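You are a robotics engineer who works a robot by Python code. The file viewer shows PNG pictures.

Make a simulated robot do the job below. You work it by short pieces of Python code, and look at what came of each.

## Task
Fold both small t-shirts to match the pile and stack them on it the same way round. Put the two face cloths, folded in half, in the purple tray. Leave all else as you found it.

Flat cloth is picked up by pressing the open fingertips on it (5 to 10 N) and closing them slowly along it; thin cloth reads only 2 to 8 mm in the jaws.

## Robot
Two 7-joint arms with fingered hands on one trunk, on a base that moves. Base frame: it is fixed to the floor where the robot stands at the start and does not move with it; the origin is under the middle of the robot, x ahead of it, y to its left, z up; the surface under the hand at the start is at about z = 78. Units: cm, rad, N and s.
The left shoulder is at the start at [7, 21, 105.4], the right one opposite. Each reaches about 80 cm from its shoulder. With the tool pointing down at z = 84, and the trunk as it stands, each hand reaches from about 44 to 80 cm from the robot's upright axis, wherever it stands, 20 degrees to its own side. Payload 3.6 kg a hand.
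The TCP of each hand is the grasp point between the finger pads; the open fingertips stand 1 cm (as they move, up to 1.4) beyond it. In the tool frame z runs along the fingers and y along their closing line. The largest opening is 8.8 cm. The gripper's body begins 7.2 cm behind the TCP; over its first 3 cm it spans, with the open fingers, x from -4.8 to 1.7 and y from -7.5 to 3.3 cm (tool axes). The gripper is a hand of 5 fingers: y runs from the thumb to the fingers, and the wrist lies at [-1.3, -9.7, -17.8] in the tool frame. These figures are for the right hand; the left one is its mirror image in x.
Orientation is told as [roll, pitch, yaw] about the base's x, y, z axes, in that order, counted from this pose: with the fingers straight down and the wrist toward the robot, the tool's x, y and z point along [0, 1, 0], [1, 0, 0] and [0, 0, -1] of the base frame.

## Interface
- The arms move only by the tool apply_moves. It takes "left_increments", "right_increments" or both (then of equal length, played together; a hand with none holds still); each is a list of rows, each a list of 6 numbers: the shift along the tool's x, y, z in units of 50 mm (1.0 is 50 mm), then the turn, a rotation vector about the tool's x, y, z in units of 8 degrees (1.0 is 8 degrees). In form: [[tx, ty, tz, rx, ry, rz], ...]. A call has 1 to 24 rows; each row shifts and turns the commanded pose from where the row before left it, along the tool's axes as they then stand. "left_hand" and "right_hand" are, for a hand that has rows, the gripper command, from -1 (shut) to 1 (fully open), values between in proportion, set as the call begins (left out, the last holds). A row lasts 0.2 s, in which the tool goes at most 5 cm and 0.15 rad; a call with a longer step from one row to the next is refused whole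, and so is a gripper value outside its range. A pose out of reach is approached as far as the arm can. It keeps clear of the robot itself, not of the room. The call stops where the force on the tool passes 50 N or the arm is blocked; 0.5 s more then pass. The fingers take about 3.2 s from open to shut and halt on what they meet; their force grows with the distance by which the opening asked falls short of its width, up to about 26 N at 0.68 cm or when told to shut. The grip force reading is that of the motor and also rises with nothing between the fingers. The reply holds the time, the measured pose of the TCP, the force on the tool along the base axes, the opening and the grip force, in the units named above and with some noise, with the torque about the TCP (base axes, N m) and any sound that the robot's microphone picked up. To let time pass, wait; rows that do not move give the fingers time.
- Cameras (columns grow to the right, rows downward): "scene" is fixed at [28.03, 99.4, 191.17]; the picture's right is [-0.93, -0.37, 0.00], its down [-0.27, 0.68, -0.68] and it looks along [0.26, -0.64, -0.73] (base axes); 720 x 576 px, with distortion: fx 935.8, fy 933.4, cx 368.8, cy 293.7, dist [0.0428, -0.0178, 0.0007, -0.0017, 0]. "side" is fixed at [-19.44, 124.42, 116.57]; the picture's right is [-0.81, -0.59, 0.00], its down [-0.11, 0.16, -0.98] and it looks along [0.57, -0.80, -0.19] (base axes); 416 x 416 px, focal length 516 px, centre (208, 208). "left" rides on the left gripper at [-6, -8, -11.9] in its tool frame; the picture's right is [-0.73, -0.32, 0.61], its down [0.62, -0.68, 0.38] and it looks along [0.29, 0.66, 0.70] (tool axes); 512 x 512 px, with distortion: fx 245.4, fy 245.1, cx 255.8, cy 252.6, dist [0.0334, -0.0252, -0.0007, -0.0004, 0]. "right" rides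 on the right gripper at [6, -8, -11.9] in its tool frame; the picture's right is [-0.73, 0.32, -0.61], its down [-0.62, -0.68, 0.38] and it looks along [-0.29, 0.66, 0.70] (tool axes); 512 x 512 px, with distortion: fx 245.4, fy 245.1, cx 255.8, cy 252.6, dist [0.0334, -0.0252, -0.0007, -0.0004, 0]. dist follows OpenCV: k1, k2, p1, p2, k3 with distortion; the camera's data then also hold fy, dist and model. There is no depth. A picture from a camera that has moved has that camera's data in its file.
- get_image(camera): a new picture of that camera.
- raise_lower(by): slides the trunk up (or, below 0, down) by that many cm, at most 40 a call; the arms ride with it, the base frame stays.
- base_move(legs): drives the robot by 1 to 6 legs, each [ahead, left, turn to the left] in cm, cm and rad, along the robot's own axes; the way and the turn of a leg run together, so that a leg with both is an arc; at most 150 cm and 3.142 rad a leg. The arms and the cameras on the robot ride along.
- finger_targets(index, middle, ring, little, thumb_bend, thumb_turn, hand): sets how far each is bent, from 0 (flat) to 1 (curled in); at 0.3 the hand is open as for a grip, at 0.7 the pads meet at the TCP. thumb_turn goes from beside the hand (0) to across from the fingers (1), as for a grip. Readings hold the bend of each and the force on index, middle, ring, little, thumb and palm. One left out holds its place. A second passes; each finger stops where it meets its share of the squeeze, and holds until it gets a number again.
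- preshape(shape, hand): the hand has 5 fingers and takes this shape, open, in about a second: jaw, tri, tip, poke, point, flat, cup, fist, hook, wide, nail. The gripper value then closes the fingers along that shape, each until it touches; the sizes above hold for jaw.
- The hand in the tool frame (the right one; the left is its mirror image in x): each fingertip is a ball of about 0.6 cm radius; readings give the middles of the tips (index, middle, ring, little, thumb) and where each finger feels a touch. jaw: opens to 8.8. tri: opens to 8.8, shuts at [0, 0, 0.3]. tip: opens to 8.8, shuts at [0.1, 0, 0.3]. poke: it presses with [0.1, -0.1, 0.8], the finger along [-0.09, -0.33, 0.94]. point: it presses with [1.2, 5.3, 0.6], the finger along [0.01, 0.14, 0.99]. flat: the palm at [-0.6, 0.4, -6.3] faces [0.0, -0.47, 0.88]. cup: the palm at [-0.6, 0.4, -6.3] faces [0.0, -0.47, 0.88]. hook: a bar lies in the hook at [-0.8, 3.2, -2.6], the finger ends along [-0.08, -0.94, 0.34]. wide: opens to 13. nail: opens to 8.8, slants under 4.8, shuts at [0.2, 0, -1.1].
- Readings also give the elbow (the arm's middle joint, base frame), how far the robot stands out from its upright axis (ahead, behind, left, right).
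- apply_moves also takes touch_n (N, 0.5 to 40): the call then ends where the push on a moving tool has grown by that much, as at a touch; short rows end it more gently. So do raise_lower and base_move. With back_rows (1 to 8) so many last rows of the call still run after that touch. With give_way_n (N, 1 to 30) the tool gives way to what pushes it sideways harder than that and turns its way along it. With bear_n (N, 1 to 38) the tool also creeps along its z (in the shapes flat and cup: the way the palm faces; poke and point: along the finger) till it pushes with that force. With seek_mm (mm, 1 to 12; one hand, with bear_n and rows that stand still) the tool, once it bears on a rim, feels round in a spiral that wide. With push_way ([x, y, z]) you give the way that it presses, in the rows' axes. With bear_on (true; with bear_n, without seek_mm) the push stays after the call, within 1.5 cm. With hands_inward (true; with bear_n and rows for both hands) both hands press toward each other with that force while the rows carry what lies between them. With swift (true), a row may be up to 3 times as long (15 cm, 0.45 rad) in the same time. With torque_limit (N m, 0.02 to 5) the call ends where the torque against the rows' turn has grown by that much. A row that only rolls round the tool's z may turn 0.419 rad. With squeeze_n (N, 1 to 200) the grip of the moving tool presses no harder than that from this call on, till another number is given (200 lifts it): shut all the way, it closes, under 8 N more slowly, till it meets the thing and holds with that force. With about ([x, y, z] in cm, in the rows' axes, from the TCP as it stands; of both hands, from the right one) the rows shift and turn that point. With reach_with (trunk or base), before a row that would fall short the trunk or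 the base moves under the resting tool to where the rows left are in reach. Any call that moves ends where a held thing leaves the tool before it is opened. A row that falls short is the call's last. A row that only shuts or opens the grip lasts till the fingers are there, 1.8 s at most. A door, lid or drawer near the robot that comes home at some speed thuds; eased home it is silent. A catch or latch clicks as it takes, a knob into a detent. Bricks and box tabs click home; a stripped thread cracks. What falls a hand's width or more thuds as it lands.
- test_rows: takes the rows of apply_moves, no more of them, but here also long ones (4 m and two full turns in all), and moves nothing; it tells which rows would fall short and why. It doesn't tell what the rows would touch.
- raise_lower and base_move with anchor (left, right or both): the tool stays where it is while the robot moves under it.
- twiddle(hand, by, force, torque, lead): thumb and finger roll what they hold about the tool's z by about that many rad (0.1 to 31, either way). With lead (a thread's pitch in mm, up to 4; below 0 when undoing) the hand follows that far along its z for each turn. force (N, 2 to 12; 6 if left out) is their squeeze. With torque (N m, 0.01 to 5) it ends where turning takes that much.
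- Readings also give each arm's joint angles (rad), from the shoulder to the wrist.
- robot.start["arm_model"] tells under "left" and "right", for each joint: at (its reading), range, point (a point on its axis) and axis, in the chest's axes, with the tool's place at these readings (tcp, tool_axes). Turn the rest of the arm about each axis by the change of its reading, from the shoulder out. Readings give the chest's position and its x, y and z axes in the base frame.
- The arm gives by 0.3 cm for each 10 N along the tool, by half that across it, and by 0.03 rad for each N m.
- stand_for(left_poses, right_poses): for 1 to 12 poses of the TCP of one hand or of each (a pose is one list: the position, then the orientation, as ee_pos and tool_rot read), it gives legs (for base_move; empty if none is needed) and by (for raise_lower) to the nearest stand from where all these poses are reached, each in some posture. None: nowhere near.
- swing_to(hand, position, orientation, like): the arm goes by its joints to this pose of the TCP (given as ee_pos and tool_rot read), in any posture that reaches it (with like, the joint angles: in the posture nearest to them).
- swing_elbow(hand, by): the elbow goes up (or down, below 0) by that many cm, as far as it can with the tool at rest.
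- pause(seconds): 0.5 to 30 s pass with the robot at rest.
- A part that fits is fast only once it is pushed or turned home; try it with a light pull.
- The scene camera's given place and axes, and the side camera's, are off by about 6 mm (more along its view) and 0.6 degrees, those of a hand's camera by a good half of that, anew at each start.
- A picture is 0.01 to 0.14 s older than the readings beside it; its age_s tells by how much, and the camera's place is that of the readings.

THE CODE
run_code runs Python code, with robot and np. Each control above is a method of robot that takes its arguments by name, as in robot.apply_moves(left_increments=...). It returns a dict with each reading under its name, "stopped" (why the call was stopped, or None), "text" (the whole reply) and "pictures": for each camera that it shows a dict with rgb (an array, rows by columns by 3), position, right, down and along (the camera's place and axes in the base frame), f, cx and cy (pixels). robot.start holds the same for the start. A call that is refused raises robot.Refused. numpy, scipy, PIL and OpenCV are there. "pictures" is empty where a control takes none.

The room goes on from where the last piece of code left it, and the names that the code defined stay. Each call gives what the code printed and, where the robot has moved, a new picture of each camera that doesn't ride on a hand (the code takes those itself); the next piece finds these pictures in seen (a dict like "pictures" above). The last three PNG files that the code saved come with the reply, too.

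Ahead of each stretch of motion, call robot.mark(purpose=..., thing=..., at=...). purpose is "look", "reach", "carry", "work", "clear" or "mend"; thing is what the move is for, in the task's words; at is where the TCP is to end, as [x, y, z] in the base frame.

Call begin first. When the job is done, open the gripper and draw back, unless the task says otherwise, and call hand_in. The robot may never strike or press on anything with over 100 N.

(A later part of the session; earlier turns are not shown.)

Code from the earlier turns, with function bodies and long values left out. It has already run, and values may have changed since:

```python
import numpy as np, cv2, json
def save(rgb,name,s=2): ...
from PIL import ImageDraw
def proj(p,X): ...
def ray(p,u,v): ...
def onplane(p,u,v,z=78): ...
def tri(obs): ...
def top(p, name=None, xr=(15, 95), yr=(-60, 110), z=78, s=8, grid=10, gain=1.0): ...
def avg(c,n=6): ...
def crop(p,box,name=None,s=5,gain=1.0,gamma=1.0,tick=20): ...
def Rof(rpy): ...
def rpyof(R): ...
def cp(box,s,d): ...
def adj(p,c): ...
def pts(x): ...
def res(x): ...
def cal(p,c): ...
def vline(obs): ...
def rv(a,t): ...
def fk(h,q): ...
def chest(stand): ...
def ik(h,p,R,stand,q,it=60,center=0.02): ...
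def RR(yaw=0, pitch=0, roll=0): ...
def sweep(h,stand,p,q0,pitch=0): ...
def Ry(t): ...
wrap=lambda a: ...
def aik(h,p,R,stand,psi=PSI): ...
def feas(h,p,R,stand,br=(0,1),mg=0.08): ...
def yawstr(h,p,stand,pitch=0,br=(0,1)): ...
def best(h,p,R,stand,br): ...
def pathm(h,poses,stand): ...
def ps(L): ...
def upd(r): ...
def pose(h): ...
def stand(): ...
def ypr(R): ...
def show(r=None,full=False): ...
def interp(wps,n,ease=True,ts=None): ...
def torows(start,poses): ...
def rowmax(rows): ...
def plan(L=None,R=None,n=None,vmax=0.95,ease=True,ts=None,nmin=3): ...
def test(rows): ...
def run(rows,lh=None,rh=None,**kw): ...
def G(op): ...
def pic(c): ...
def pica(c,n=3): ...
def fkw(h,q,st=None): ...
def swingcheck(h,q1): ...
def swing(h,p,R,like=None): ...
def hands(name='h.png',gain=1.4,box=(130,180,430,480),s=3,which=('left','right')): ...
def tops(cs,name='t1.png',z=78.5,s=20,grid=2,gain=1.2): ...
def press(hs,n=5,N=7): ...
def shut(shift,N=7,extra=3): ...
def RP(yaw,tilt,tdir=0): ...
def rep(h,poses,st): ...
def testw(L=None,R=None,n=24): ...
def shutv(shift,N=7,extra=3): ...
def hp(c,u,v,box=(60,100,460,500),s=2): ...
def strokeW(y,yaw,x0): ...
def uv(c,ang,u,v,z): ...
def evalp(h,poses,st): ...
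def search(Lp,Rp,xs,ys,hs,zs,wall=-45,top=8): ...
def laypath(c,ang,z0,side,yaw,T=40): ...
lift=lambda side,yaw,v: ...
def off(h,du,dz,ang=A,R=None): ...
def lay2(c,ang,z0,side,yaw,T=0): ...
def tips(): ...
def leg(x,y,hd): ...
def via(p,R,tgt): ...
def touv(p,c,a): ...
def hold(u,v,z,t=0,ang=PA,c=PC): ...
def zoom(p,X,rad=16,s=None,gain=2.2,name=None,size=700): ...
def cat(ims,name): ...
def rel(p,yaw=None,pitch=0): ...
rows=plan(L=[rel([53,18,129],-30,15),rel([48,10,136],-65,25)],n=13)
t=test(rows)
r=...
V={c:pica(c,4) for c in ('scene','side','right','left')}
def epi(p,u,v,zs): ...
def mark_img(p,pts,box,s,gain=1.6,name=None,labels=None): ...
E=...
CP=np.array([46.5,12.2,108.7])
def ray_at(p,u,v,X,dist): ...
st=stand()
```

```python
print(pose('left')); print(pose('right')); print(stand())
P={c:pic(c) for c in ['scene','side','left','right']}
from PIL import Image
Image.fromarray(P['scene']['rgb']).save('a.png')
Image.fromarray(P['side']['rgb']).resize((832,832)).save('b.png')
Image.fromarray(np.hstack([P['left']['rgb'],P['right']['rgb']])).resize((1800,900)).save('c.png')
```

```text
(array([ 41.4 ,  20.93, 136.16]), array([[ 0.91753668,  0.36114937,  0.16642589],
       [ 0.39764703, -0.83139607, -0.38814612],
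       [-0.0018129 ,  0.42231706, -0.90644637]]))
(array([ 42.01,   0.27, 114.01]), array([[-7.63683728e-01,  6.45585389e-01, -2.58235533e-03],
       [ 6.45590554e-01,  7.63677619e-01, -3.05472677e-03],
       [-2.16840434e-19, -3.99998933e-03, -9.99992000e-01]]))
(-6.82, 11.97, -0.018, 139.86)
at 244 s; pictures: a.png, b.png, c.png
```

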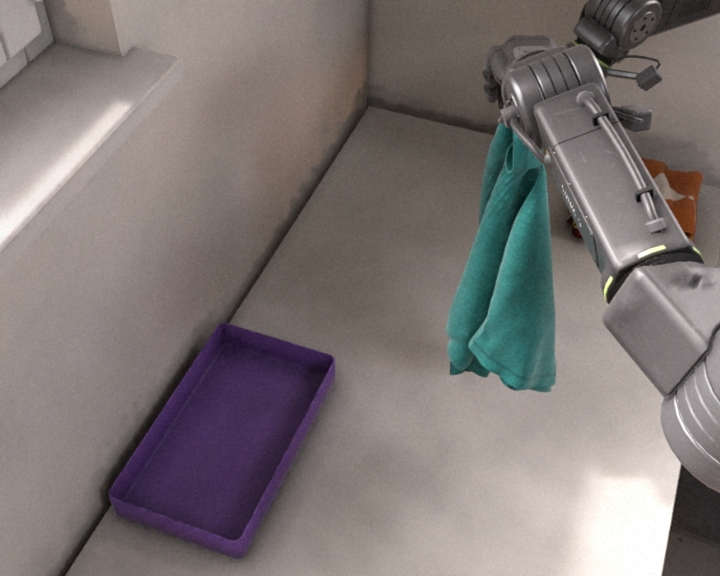

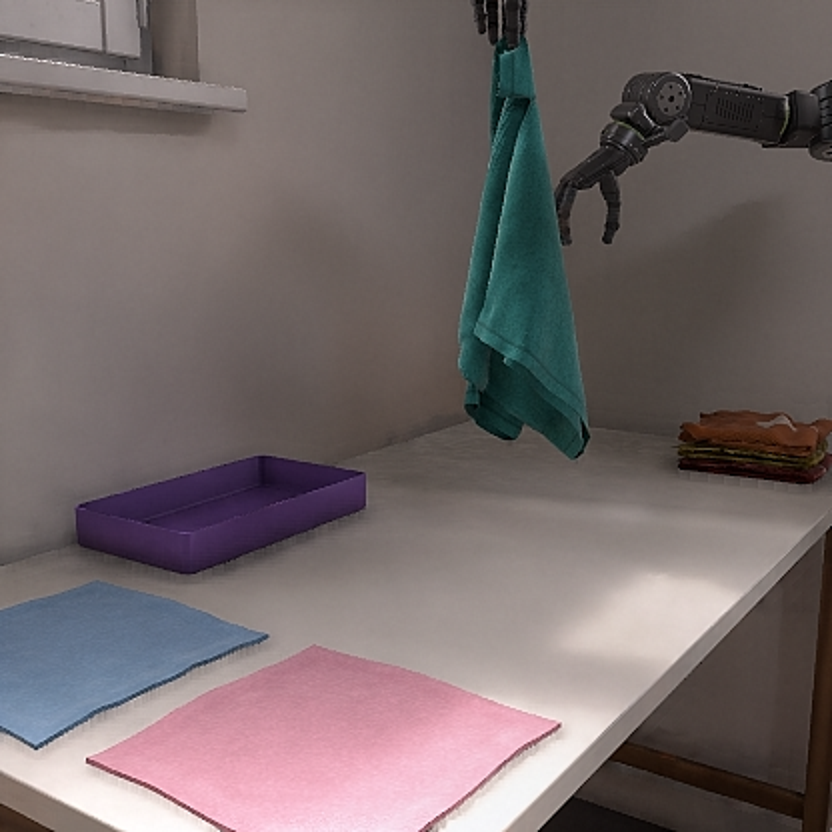

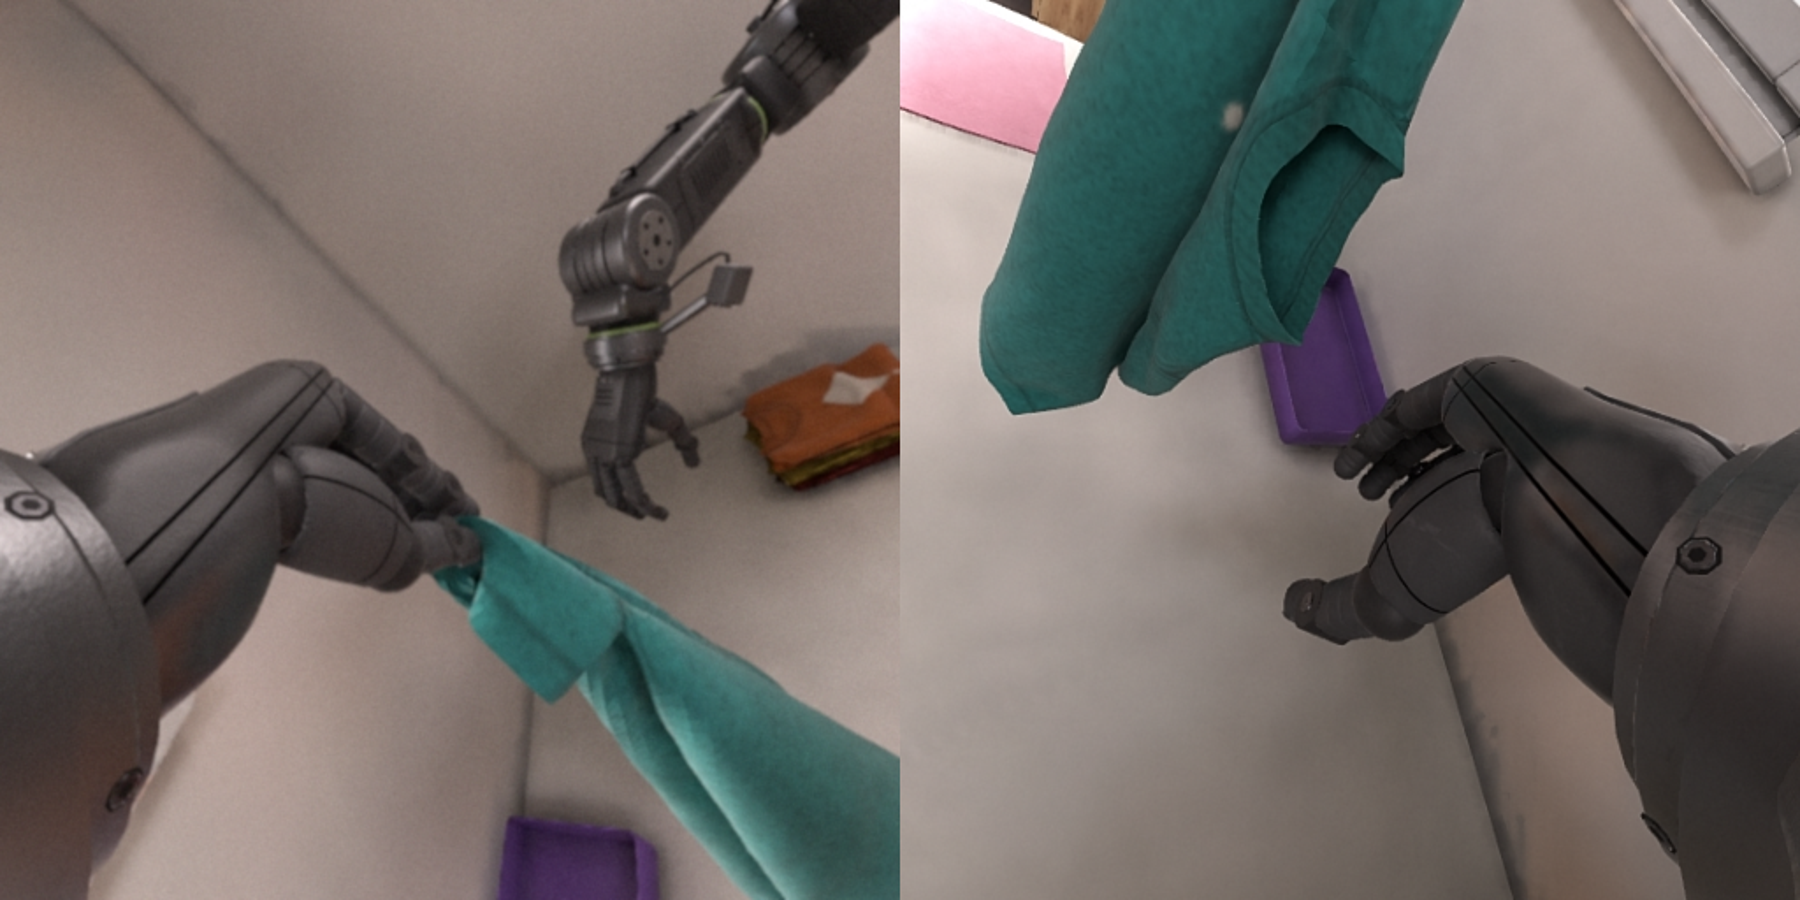

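```python
for yaw,roll in [(40,55),(40,70),(40,85),(30,70),(30,85),(45,80)]:
    R=RR(yaw,0,roll)
    g=np.array([41.7,15,101.5]); pre=g-9*R[:,2]
    print(yaw,roll,pre.round(1),R[:,2].round(2))
    print(rep('right',[(pre,R),(g,R)],stand()))
    print(testw(R=[(pre,R),(g,R)])[:300])
```

```text
40 55 [ 46.4   9.4 106.7] [-0.53  0.63 -0.57]
['0.50 e[24, -21, 125]', '0.66 e[22, -19, 121]']
every row is in reach
every row is in reach
right fingertips at the last pose, as now bent (base frame): [[43.5, 17.1, 101.7], [44.0, 16.5, 100.6], [44.8, 15.8, 99.6], [45.9, 14.6, 99.1], [39.4, 13.2, 101.4]]
40 70 [ 47.1   8.5 104.6] [-0.6   0.72 -0.34]
['0.14 e[27, -13, 127]', '0.42 e[22, -16, 120]']
every row is in reach
every row is in reach
right fingertips at the last pose, as now bent (base frame): [[43.6, 17.1, 101.9], [43.9, 16.7, 100.5], [44.4, 16.2, 99.3], [45.4, 15.2, 98.4], [39.4, 13.2, 101.4]]
40 85 [ 47.5   8.1 102.3] [-0.64  0.76 -0.09]
['far', '0.05 e[23, -8, 120]']
right hand would fall short: row 10, 11, 12 (row 10: joint 6 at its end (1 is at the shoulder); short by 0.7 cm and 0.087 rad; another posture of the arm reaches the last pose; with reach_with the robot looks for a place from which the rows are in reach)
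right hand would fall short: row 10, 11, 12 (row 10: joint 6 at its end (1 is at the shoulder); short by 0.7 cm and 0.087 rad; another posture of the arm reaches the last pose; with reach_with the robot looks for a place from which the rows are in reach)
right fingertips at the last pose, as now ben
30 70 [ 45.9   7.7 104.6] [-0.47  0.81 -0.34]
['0.46 e[20, -21, 120]', '0.60 e[18, -18, 117]']
every row is in reach
every row is in reach
right fingertips at the last pose, as now bent (base frame): [[43.9, 16.7, 101.9], [44.1, 16.3, 100.5], [44.6, 15.7, 99.3], [45.4, 14.5, 98.4], [39.1, 13.6, 101.4]]
30 85 [ 46.2   7.2 102.3] [-0.5   0.86 -0.09]
['far', '0.37 e[25, -15, 124]']
every row is in reach
every row is in reach
right fingertips at the last pose, as now bent (base frame): [[44.0, 16.6, 102.0], [44.0, 16.5, 100.6], [44.3, 16.2, 99.2], [45.0, 15.3, 98.0], [39.1, 13.6, 101.5]]
45 80 [ 48.    8.7 103.1] [-0.7   0.7  -0.17]
['far', 'far']
right hand would fall short: row 10, 11, 12, 14 (row 10: joint 6 at its end (1 is at the shoulder); short by 0.8 cm and 0.087 rad; the last pose is in reach with the trunk moved by -10.0 cm; with reach_with the robot looks for a place from which the rows are in reach)
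right hand would fall short: row 10, 11, 12, 14 (row 10: joint 6 at its end (1 is at the shoulder); short by 0.8 cm and 0.087 rad; the last pose is in reach with the trunk moved by -10.0 cm; with reach_with the robot looks for a place from which the rows are in reach)
right fingertips at the last po
at 244 s; pictures: scene, side
```

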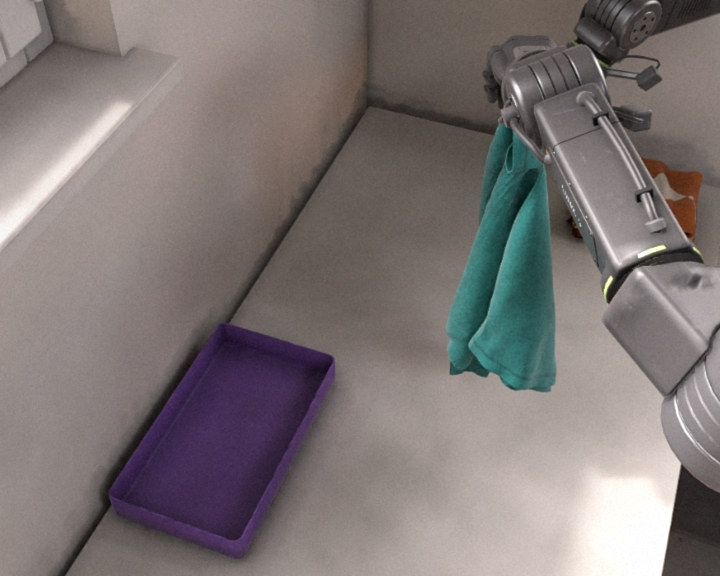

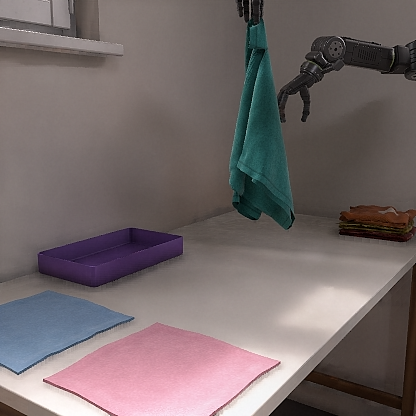

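```python
Rg=RR(30,0,72)
g=np.array([41.7,15,101.5]); pre=g-9.5*Rg[:,2]
print(pre)
V0=pica('right',3)
robot.mark(purpose='reach',thing='teal t-shirt, lower shoulder',at=g.tolist())
rows=plan(R=[(pre,Rg)])
print(test(rows)[:100])
r=run(rows,rh=G(6.0)); show(r)
V1={c:pica(c,3) for c in ['right','left','side','scene']}
Image.fromarray(np.clip(V1['right']['rgb'].astype(float)*1.4,0,255).astype(np.uint8)).resize((1280,1280),Image.LANCZOS).save('c.png')
```

```text
[ 46.21751845   7.17542852 104.43566145]
12 rows: every row is in reach
right fingertips at the last pose, as now bent (base frame): [[48.4, 8.9, 104.8], [48.6, 8.5, 103.5], [49.1, 7.9, 102.3], [49.9, 6.8, 101.3], [43.6, 5.8, 104.4]]
every row is in reach
right fingertips at the last pose, as now bent (base frame): [[48.4, 8.9, 104.
l [ 41.4  20.9 136.1] [-66.4  24.9  -0.1] F [0.7, 1.6, -0.9] op 0.0 gf 26.2 ff [0.0, 0.0, 0.0, 0.0, 0.0, 0.1] q [1.92, 1.09, -1.71, 2.03, 2.11, -0.61, -0.36] el [16.7, 58.3, 145.2]
r [ 46.2   7.1 104.4] [30.1 -0.  72.1] F [0.9, 5.3, 2.8] op 5.85 gf 0.1 ff [0.1, 0.0, 0.0, 0.0, 0.1, 0.0] q [0.7, 0.38, -0.84, 0.91, 2.2, -1.07, -0.37] el [19.4, -19.2, 118.7]
t 248.0 stand [-6.7600e+00  1.1970e+01 -1.8000e-02  1.3986e+02]
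at 248 s; pictures: scene, side, c.png
```

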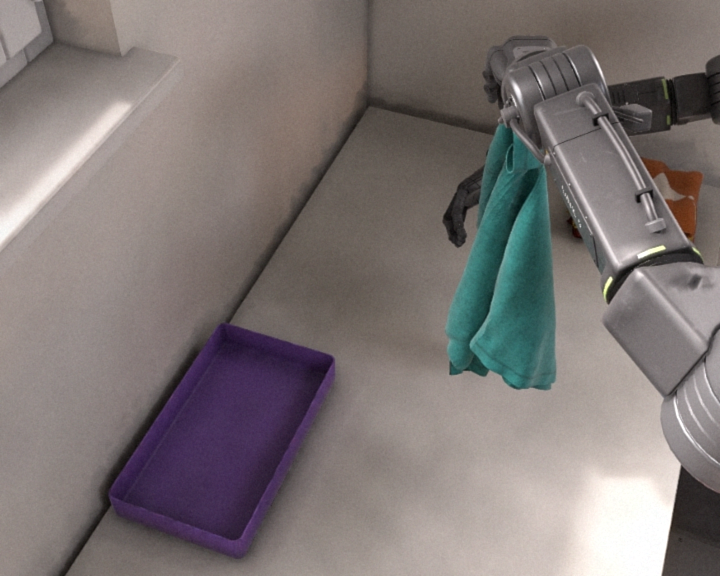

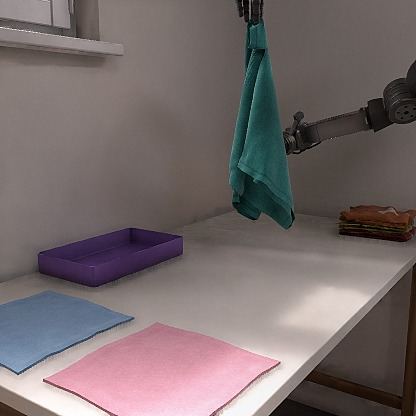

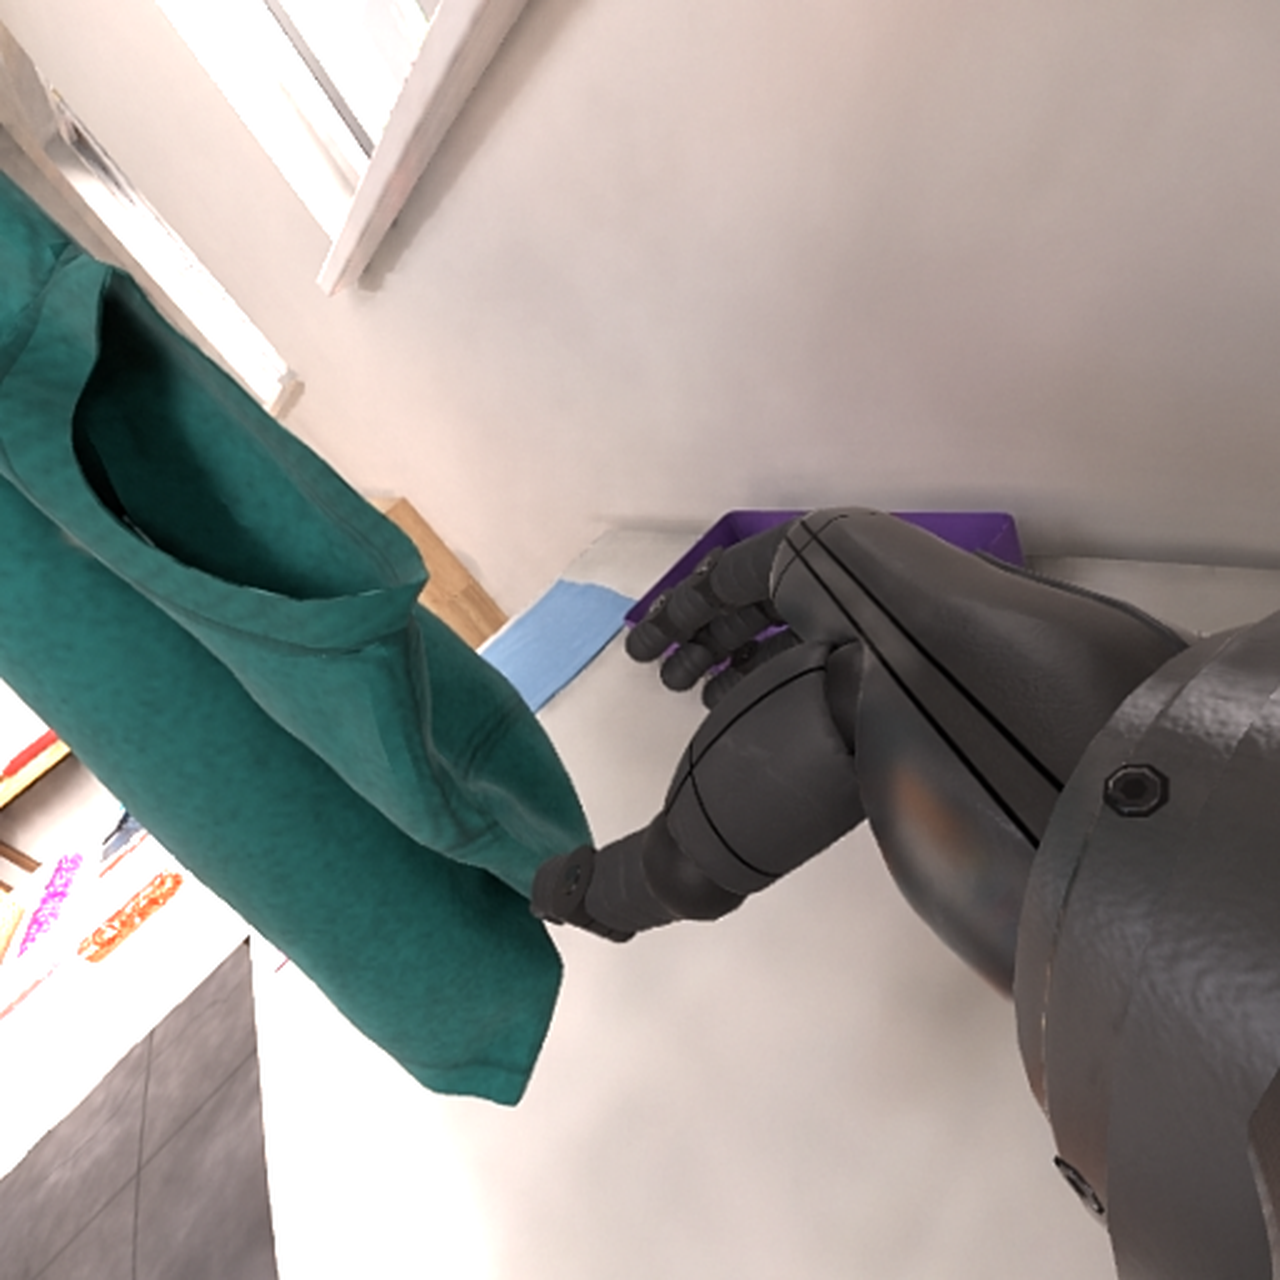

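```python
a=crop(V1['right'],(100,200,280,400),'a.png',s=7,gain=2.2)
b=crop(V0,(90,120,270,260),'b.png',s=7,gain=2.2)
for nm,p in [('lc',(46.5,12.2,108.7)),('uc',(46.1,14.6,118.4)),('seam',(42.5,13.9,100.1)),('slv',(43.4,17.9,90.3))]:
    print(nm,np.round(proj(V1['right'],np.array(p)),1),np.round(proj(V0,np.array(p)),1))
```

```text
lc [183.9 233.8] [229.  194.6]
uc [ 58.7 108.5] [285.2  98.7]
seam [206.5 333.3] [160.  215.3]
slv [248.  356.6] [141.9 224.1]
at 248 s; pictures: a.png, b.png
```

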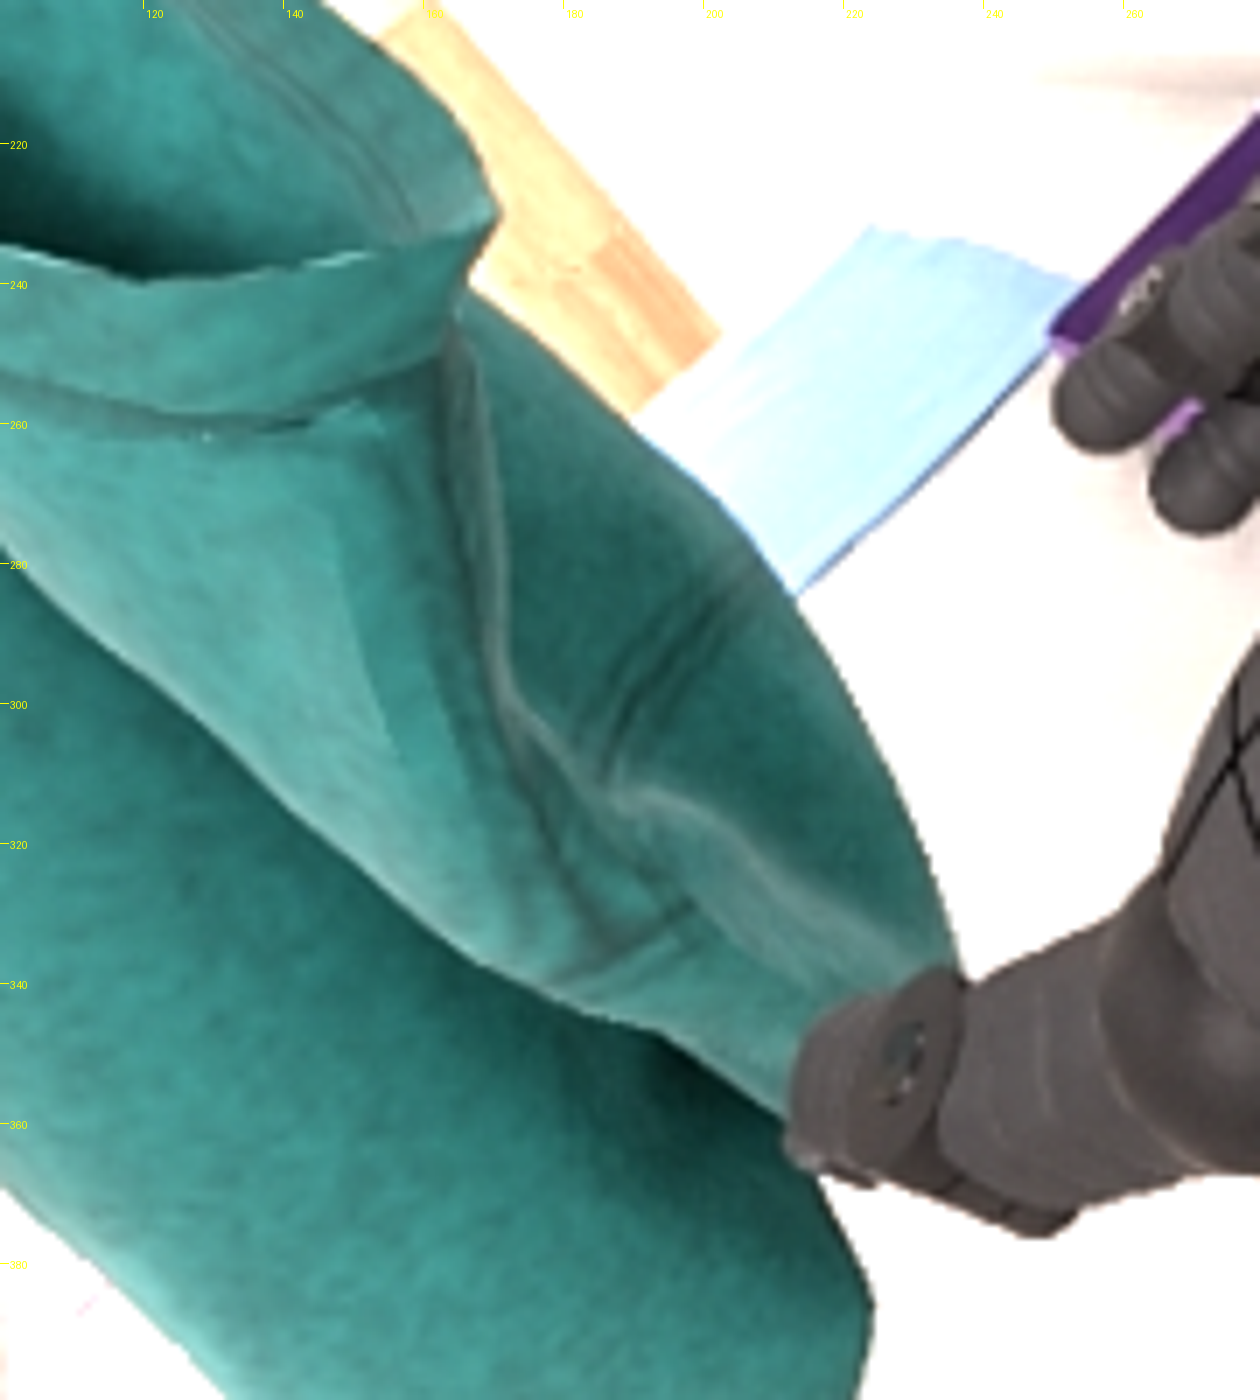

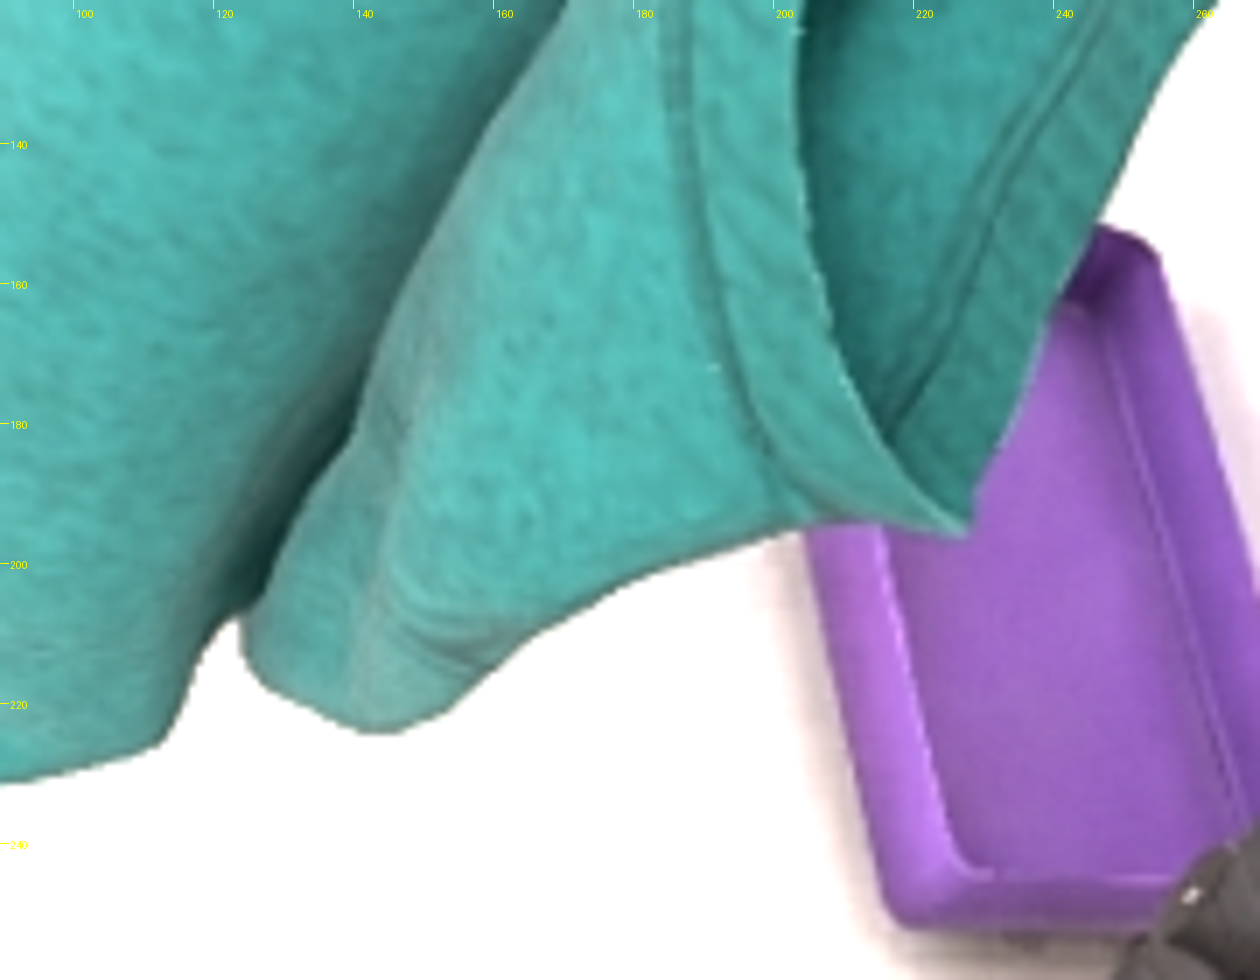

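```python
p1=V1['right']
print('collar',tri([(p1,170.5,230),(V0,228,196)]))
print('ucollar',tri([(p1,43,106),(V0,286,99)]))
for a,b in [((187,335),(146,207)),((187,335),(153,212)),((199,329),(159,214.5)),((178,340),(145,206)),((178,340),(143,190))]:
    print(a,b,tri([(p1,*a),(V0,*b)]))
print('collar base',tri([(p1,163,250),(V0,211,194)]))
print(p1['position'],V0['position'])
```

```text
collar (array([ 45.79018641,  11.35922095, 109.60202614]), [0.1462046929795948, 0.1462046929795787])
ucollar (array([ 45.52266553,  13.87214059, 118.70561779]), [0.06060201019567086, 0.06060201019565606])
(187, 335) (146, 207) (array([ 41.03470595,  14.55678462, 100.77661214]), [0.2958787745552815, 0.2958787745552713])
(187, 335) (153, 212) (array([ 41.31513794,  13.3776207 , 101.64708478]), [0.1622532037496107, 0.1622532037496219])
(199, 329) (159, 214.5) (array([ 42.22184067,  13.56693751, 101.04495004]), [0.21012387459130147, 0.21012387459130608])
(178, 340) (145, 206) (array([ 40.51450245,  14.01734737, 101.56140101]), [0.11440933188707765, 0.11440933188707485])
(178, 340) (143, 190) (array([ 40.42430004,  16.4812457 , 100.42580989]), [0.370905539315769, 0.3709055393157546])
collar base (array([ 44.54860847,  11.9079011 , 108.72222224]), [0.20993559158076963, 0.20993559158077127])
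[ 44.16  -5.07 113.72] [ 32.42  -1.92 125.88]
at 248 s; pictures: none, as the robot has not moved
```

```python
Rg=RR(23,0,72)
g=np.array([41.9,15.4,102.0])
robot.mark(purpose='reach',thing='teal t-shirt, lower shoulder',at=g.tolist())
mid=np.array([43.8,10.6,103.3])
rows=plan(R=[(mid,RR(26,0,72)),(g,Rg)],n=7)
t=test(rows); print(t[:60])
assert 'short' not in t
r=run(rows); show(r)
V2={c:pica(c,3) for c in ['right','left','side','scene']}
a=crop(V2['right'],(100,150,380,430),'a.png',s=5,gain=2.0)
b=crop(V2['scene'],(420,170,570,400),'b.png',s=5,gain=1.6)
```

```text
7 rows: every row is in reach
right fingertips at the last pose, as now bent (base frame): [[45.0, 17.3, 102.4], [45.2, 16.8, 101.1], [45.6, 16.2, 99.8], [46.2, 14.9, 98.9], [38.4, 14.1, 101.9]]
every row is in reach
right fingertips at the last pose, as 
l [ 41.4  21.  136.1] [-66.4  24.9  -0.2] F [0.9, 1.8, -1.1] op 0.0 gf 26.4 ff [0.1, 0.0, 0.0, 0.1, 0.0, 0.0] q [1.92, 1.09, -1.71, 2.03, 2.11, -0.61, -0.36] el [16.7, 58.3, 145.2]
r [ 41.9  15.4 102. ] [23.  -0.1 71.9] F [0.5, 5.1, 3.7] op 5.85 gf 0.1 ff [0.0, 0.0, 0.0, 0.0, 0.1, 0.0] q [0.53, 0.37, -0.92, 1.22, 2.11, -0.68, -0.26] el [15.5, -18.6, 115.4]
t 249.9 stand [-6.7800e+00  1.2000e+01 -1.8000e-02  1.3992e+02]
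at 250 s; pictures: scene, side, a.png, b.png
```

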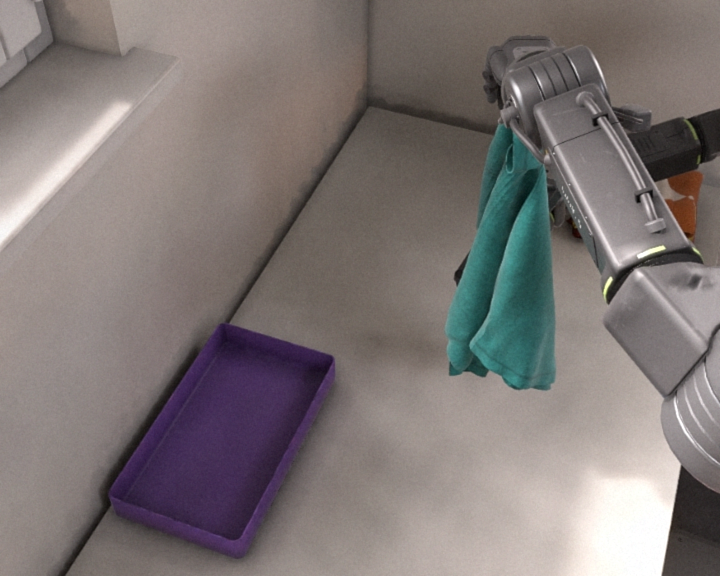

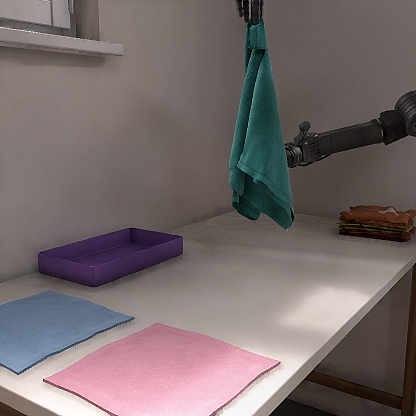

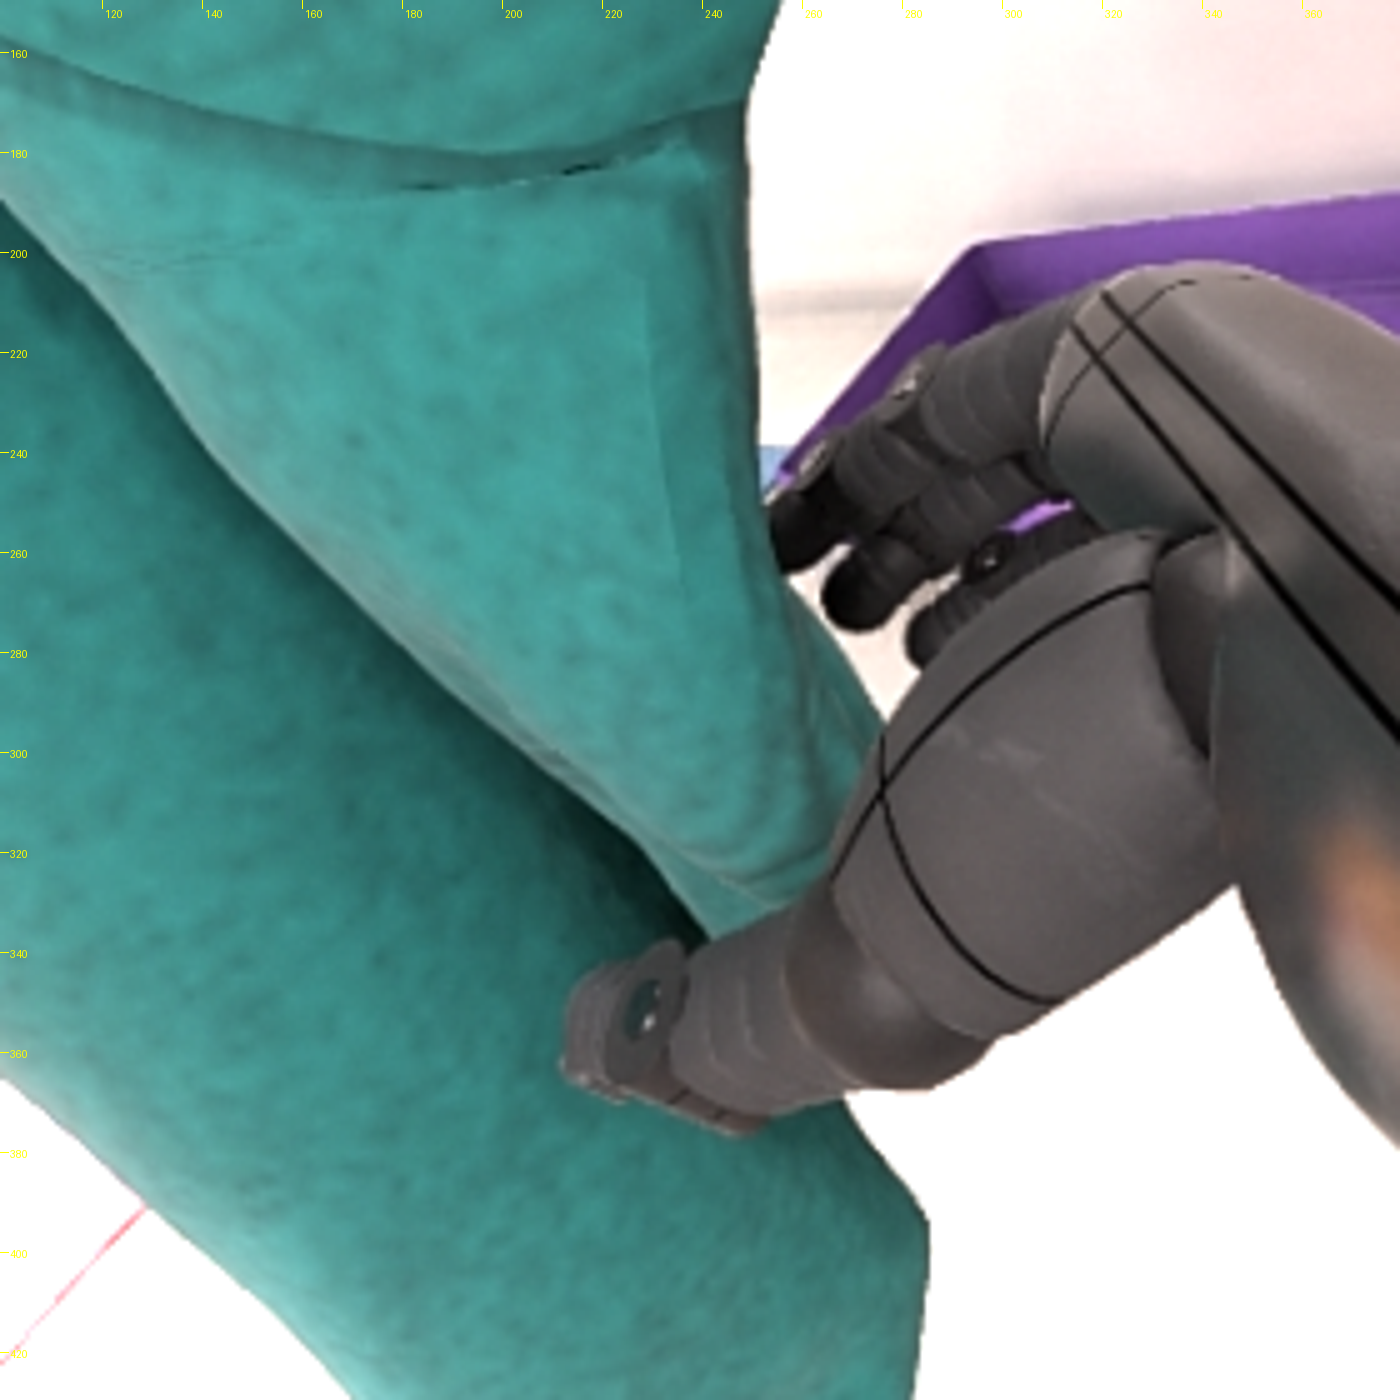

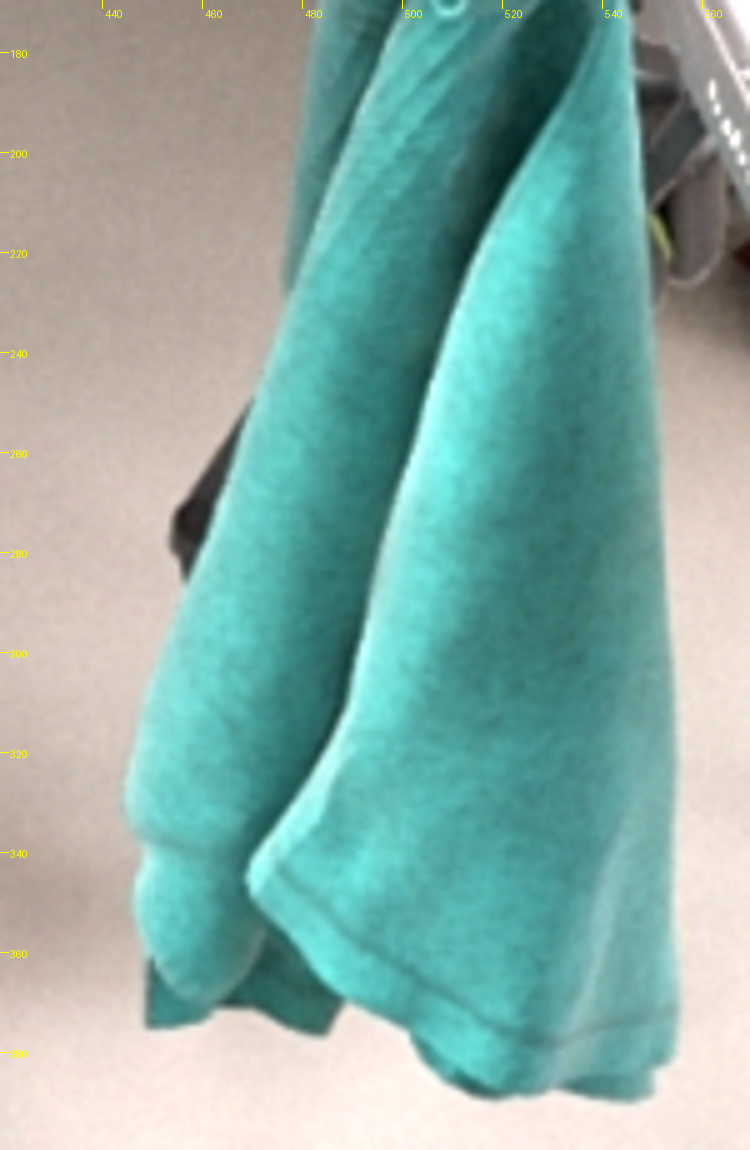

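```python
rows={'right_increments':[[0,0,0.05,0,0,0]]*2+[[0]*6]*9}
try:
    r=robot.apply_moves(right_increments=rows['right_increments'],right_hand=-1); upd(r); show(r)
except Exception as e: print(e)
V3={c:pica(c,3) for c in ['right']}
a=crop(V3['right'],(100,150,380,430),'a.png',s=5,gain=2.0)
```

```text
l [ 41.4  21.  136.1] [-66.4  24.9  -0.2] F [0.8, 1.6, -1.1] op 0.0 gf 26.1 ff [0.1, 0.1, 0.0, 0.1, 0.0, 0.0] q [1.92, 1.09, -1.71, 2.03, 2.11, -0.61, -0.36] el [16.7, 58.3, 145.2]
r [ 41.7  15.8 101.8] [23.  -0.1 71.9] F [1.0, 4.6, 2.7] op 0.0 gf 26.0 ff [0.0, 0.0, 0.0, 0.0, 0.0, 0.0] q [0.52, 0.36, -0.92, 1.22, 2.1, -0.67, -0.26] el [15.5, -18.4, 115.3]
t 252.8 stand [-6.7800e+00  1.2000e+01 -1.8000e-02  1.3992e+02]
at 254 s; pictures: scene, side, a.png
```

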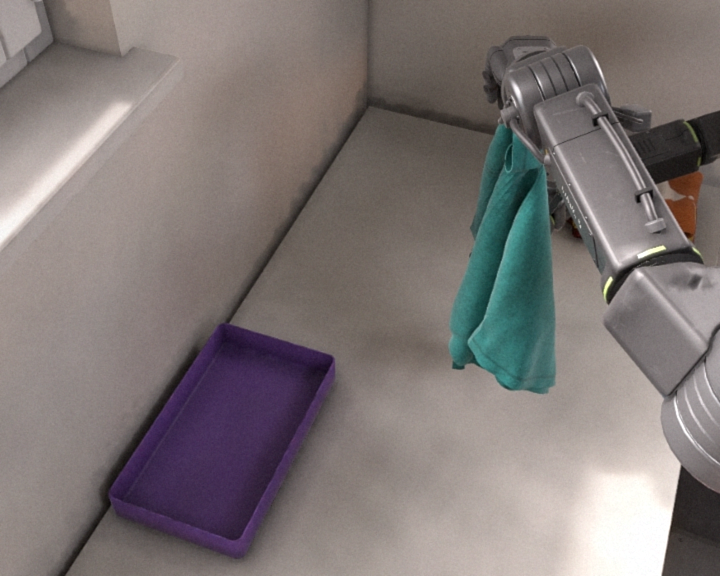

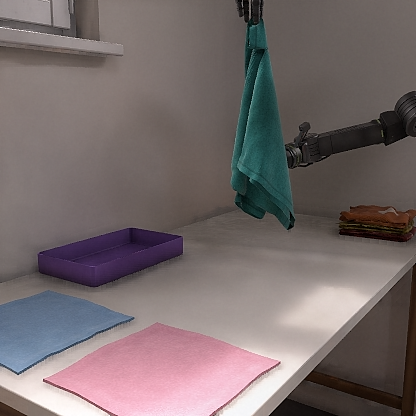

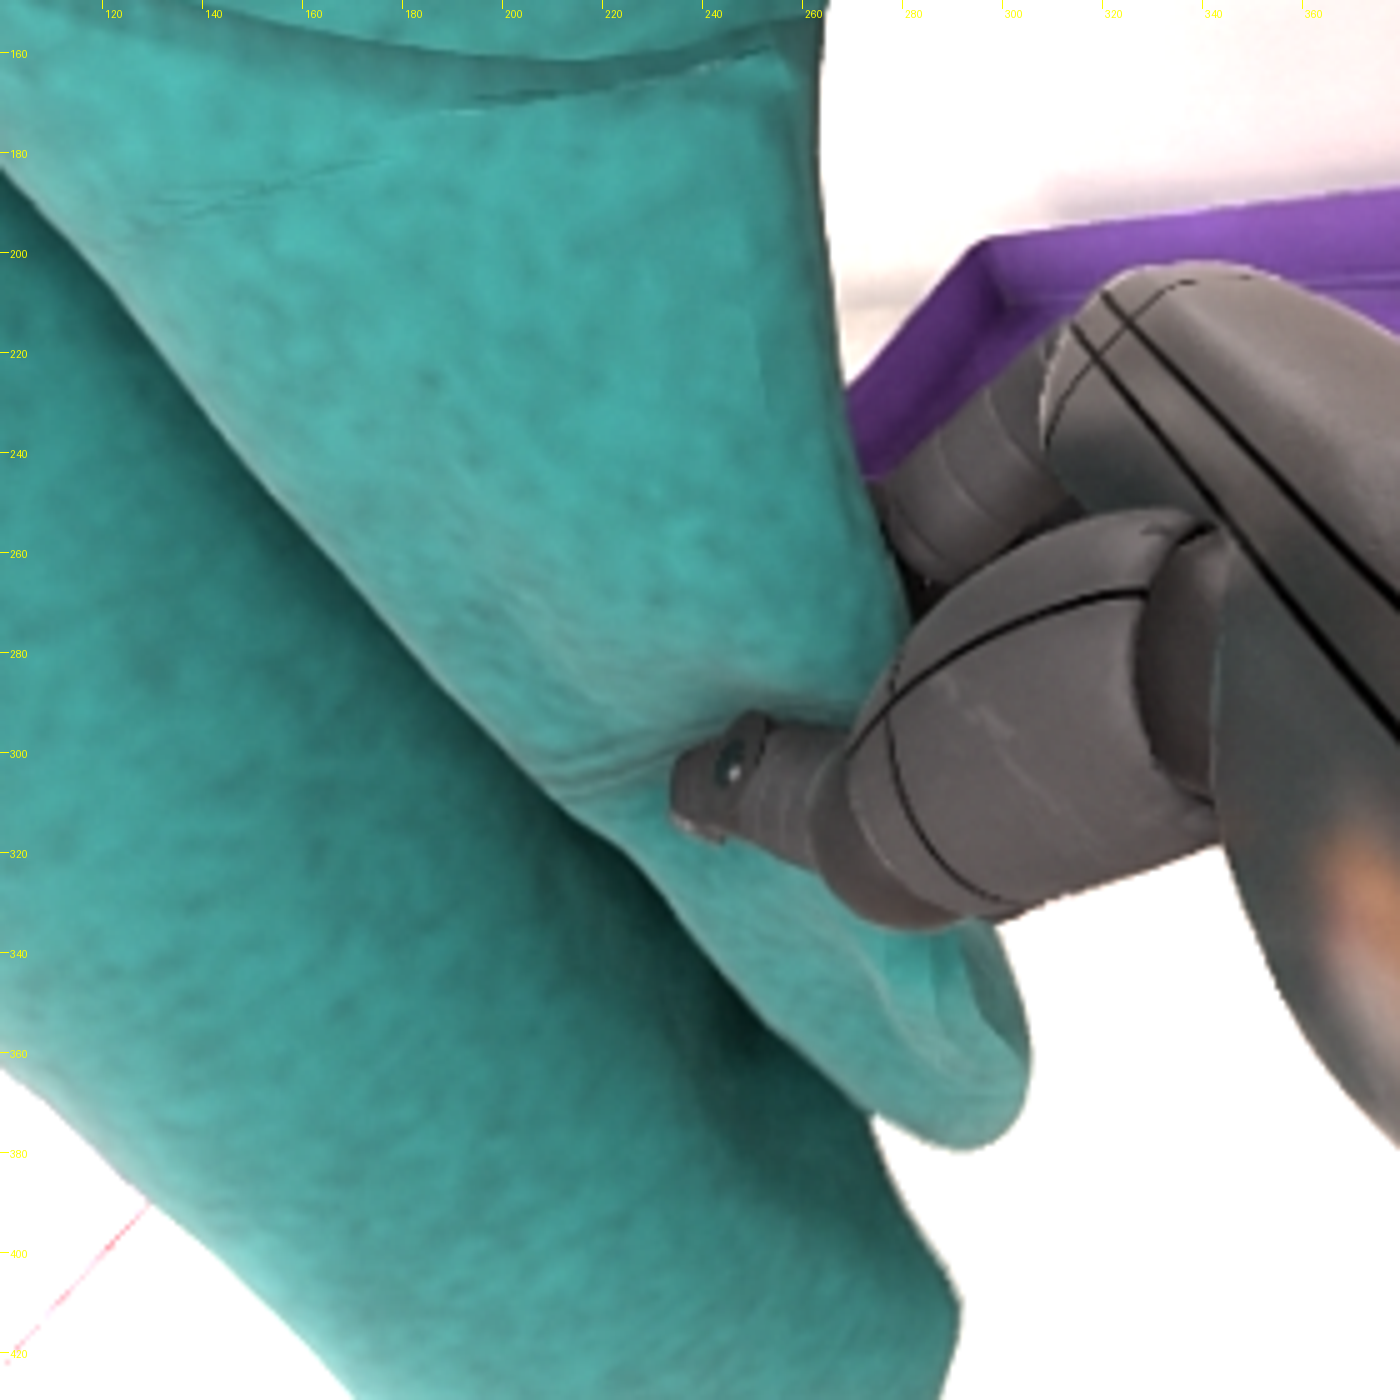

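```python
pL0,RL0=pose('left'); pR0,RR0=pose('right')
pL1=np.array([47,31.5,124.]); pR1=np.array([47,-3.2,129.])
d0=pR0-pL0; d1=pR1-pL1
a0=np.arctan2(-d0[1],-d0[2]); a1=np.arctan2(-d1[1],-d1[2])
Lp=[];Rp=[]
for s in [0.25,0.5,0.75,1]:
    a=a0+(a1-a0)*s; D=np.linalg.norm(d0)+(np.linalg.norm(d1)-np.linalg.norm(d0))*s-1.5*np.sin(np.pi*s)
    pl=pL0+(pL1-pL0)*s
    pr=pl+np.array([d0[0]*(1-s),-D*np.sin(a),-D*np.cos(a)])
    Lp.append((pl,RR(-66.4,25,0))); Rp.append((pr,RR(23-15*s,15*s,72*(1-s)+8*s)))
    print(pl.round(1),pr.round(1))
print(rep('left',Lp,stand())); print(rep('right',Rp,stand()))
rows=plan(L=Lp,R=Rp,n=18); print(test(rows)[:300])
```

```text
[ 42.8  23.6 133.1] [ 43.    6.3 104.2]
[ 44.2  26.2 130.1] [ 44.4  -0.5 110.2]
[ 45.6  28.9 127. ] [ 45.7  -4.  118.7]
[ 47.   31.5 124. ] [ 47.   -3.2 129. ]
['0.54 e[17, 59, 138]', '0.61 e[16, 59, 136]', '0.67 e[15, 60, 137]', '0.62 e[15, 60, 136]']
['0.87 e[14, -27, 120]', '0.72 e[12, -31, 122]', '0.49 e[13, -33, 126]', '0.39 e[18, -33, 144]']
18 rows: every row is in reach
left fingertips at the last pose, as now bent (base frame): [[46.6, 30.8, 123.8], [48.0, 31.3, 123.7], [49.0, 32.4, 123.9], [50.0, 33.2, 125.0], [46.7, 31.9, 123.5]]
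right fingertips at the last pose, as now bent (base frame): [[47.1, -2.6, 128.8], [47.2, -4.1, 128.5], [47.2, -5.5, 128.6], [47.3, -7.0, 129.4], [46.5, -3.3, 128.7]]
every row is in reach
left fingertips at the last pose, as now bent (base frame): [[46.6, 30.8, 123.8], [48.0, 31.3, 123.7], [49.0, 32.4, 123.9], [50.0, 33.2, 125.0], [46.7, 31.9, 123.5]]
right fingertips at the last pose, as now bent (base frame): [[47.1, -2.6, 128.8], [47.2, -4.1, 128.5], [47.2, -
at 254 s; pictures: scene, side
```

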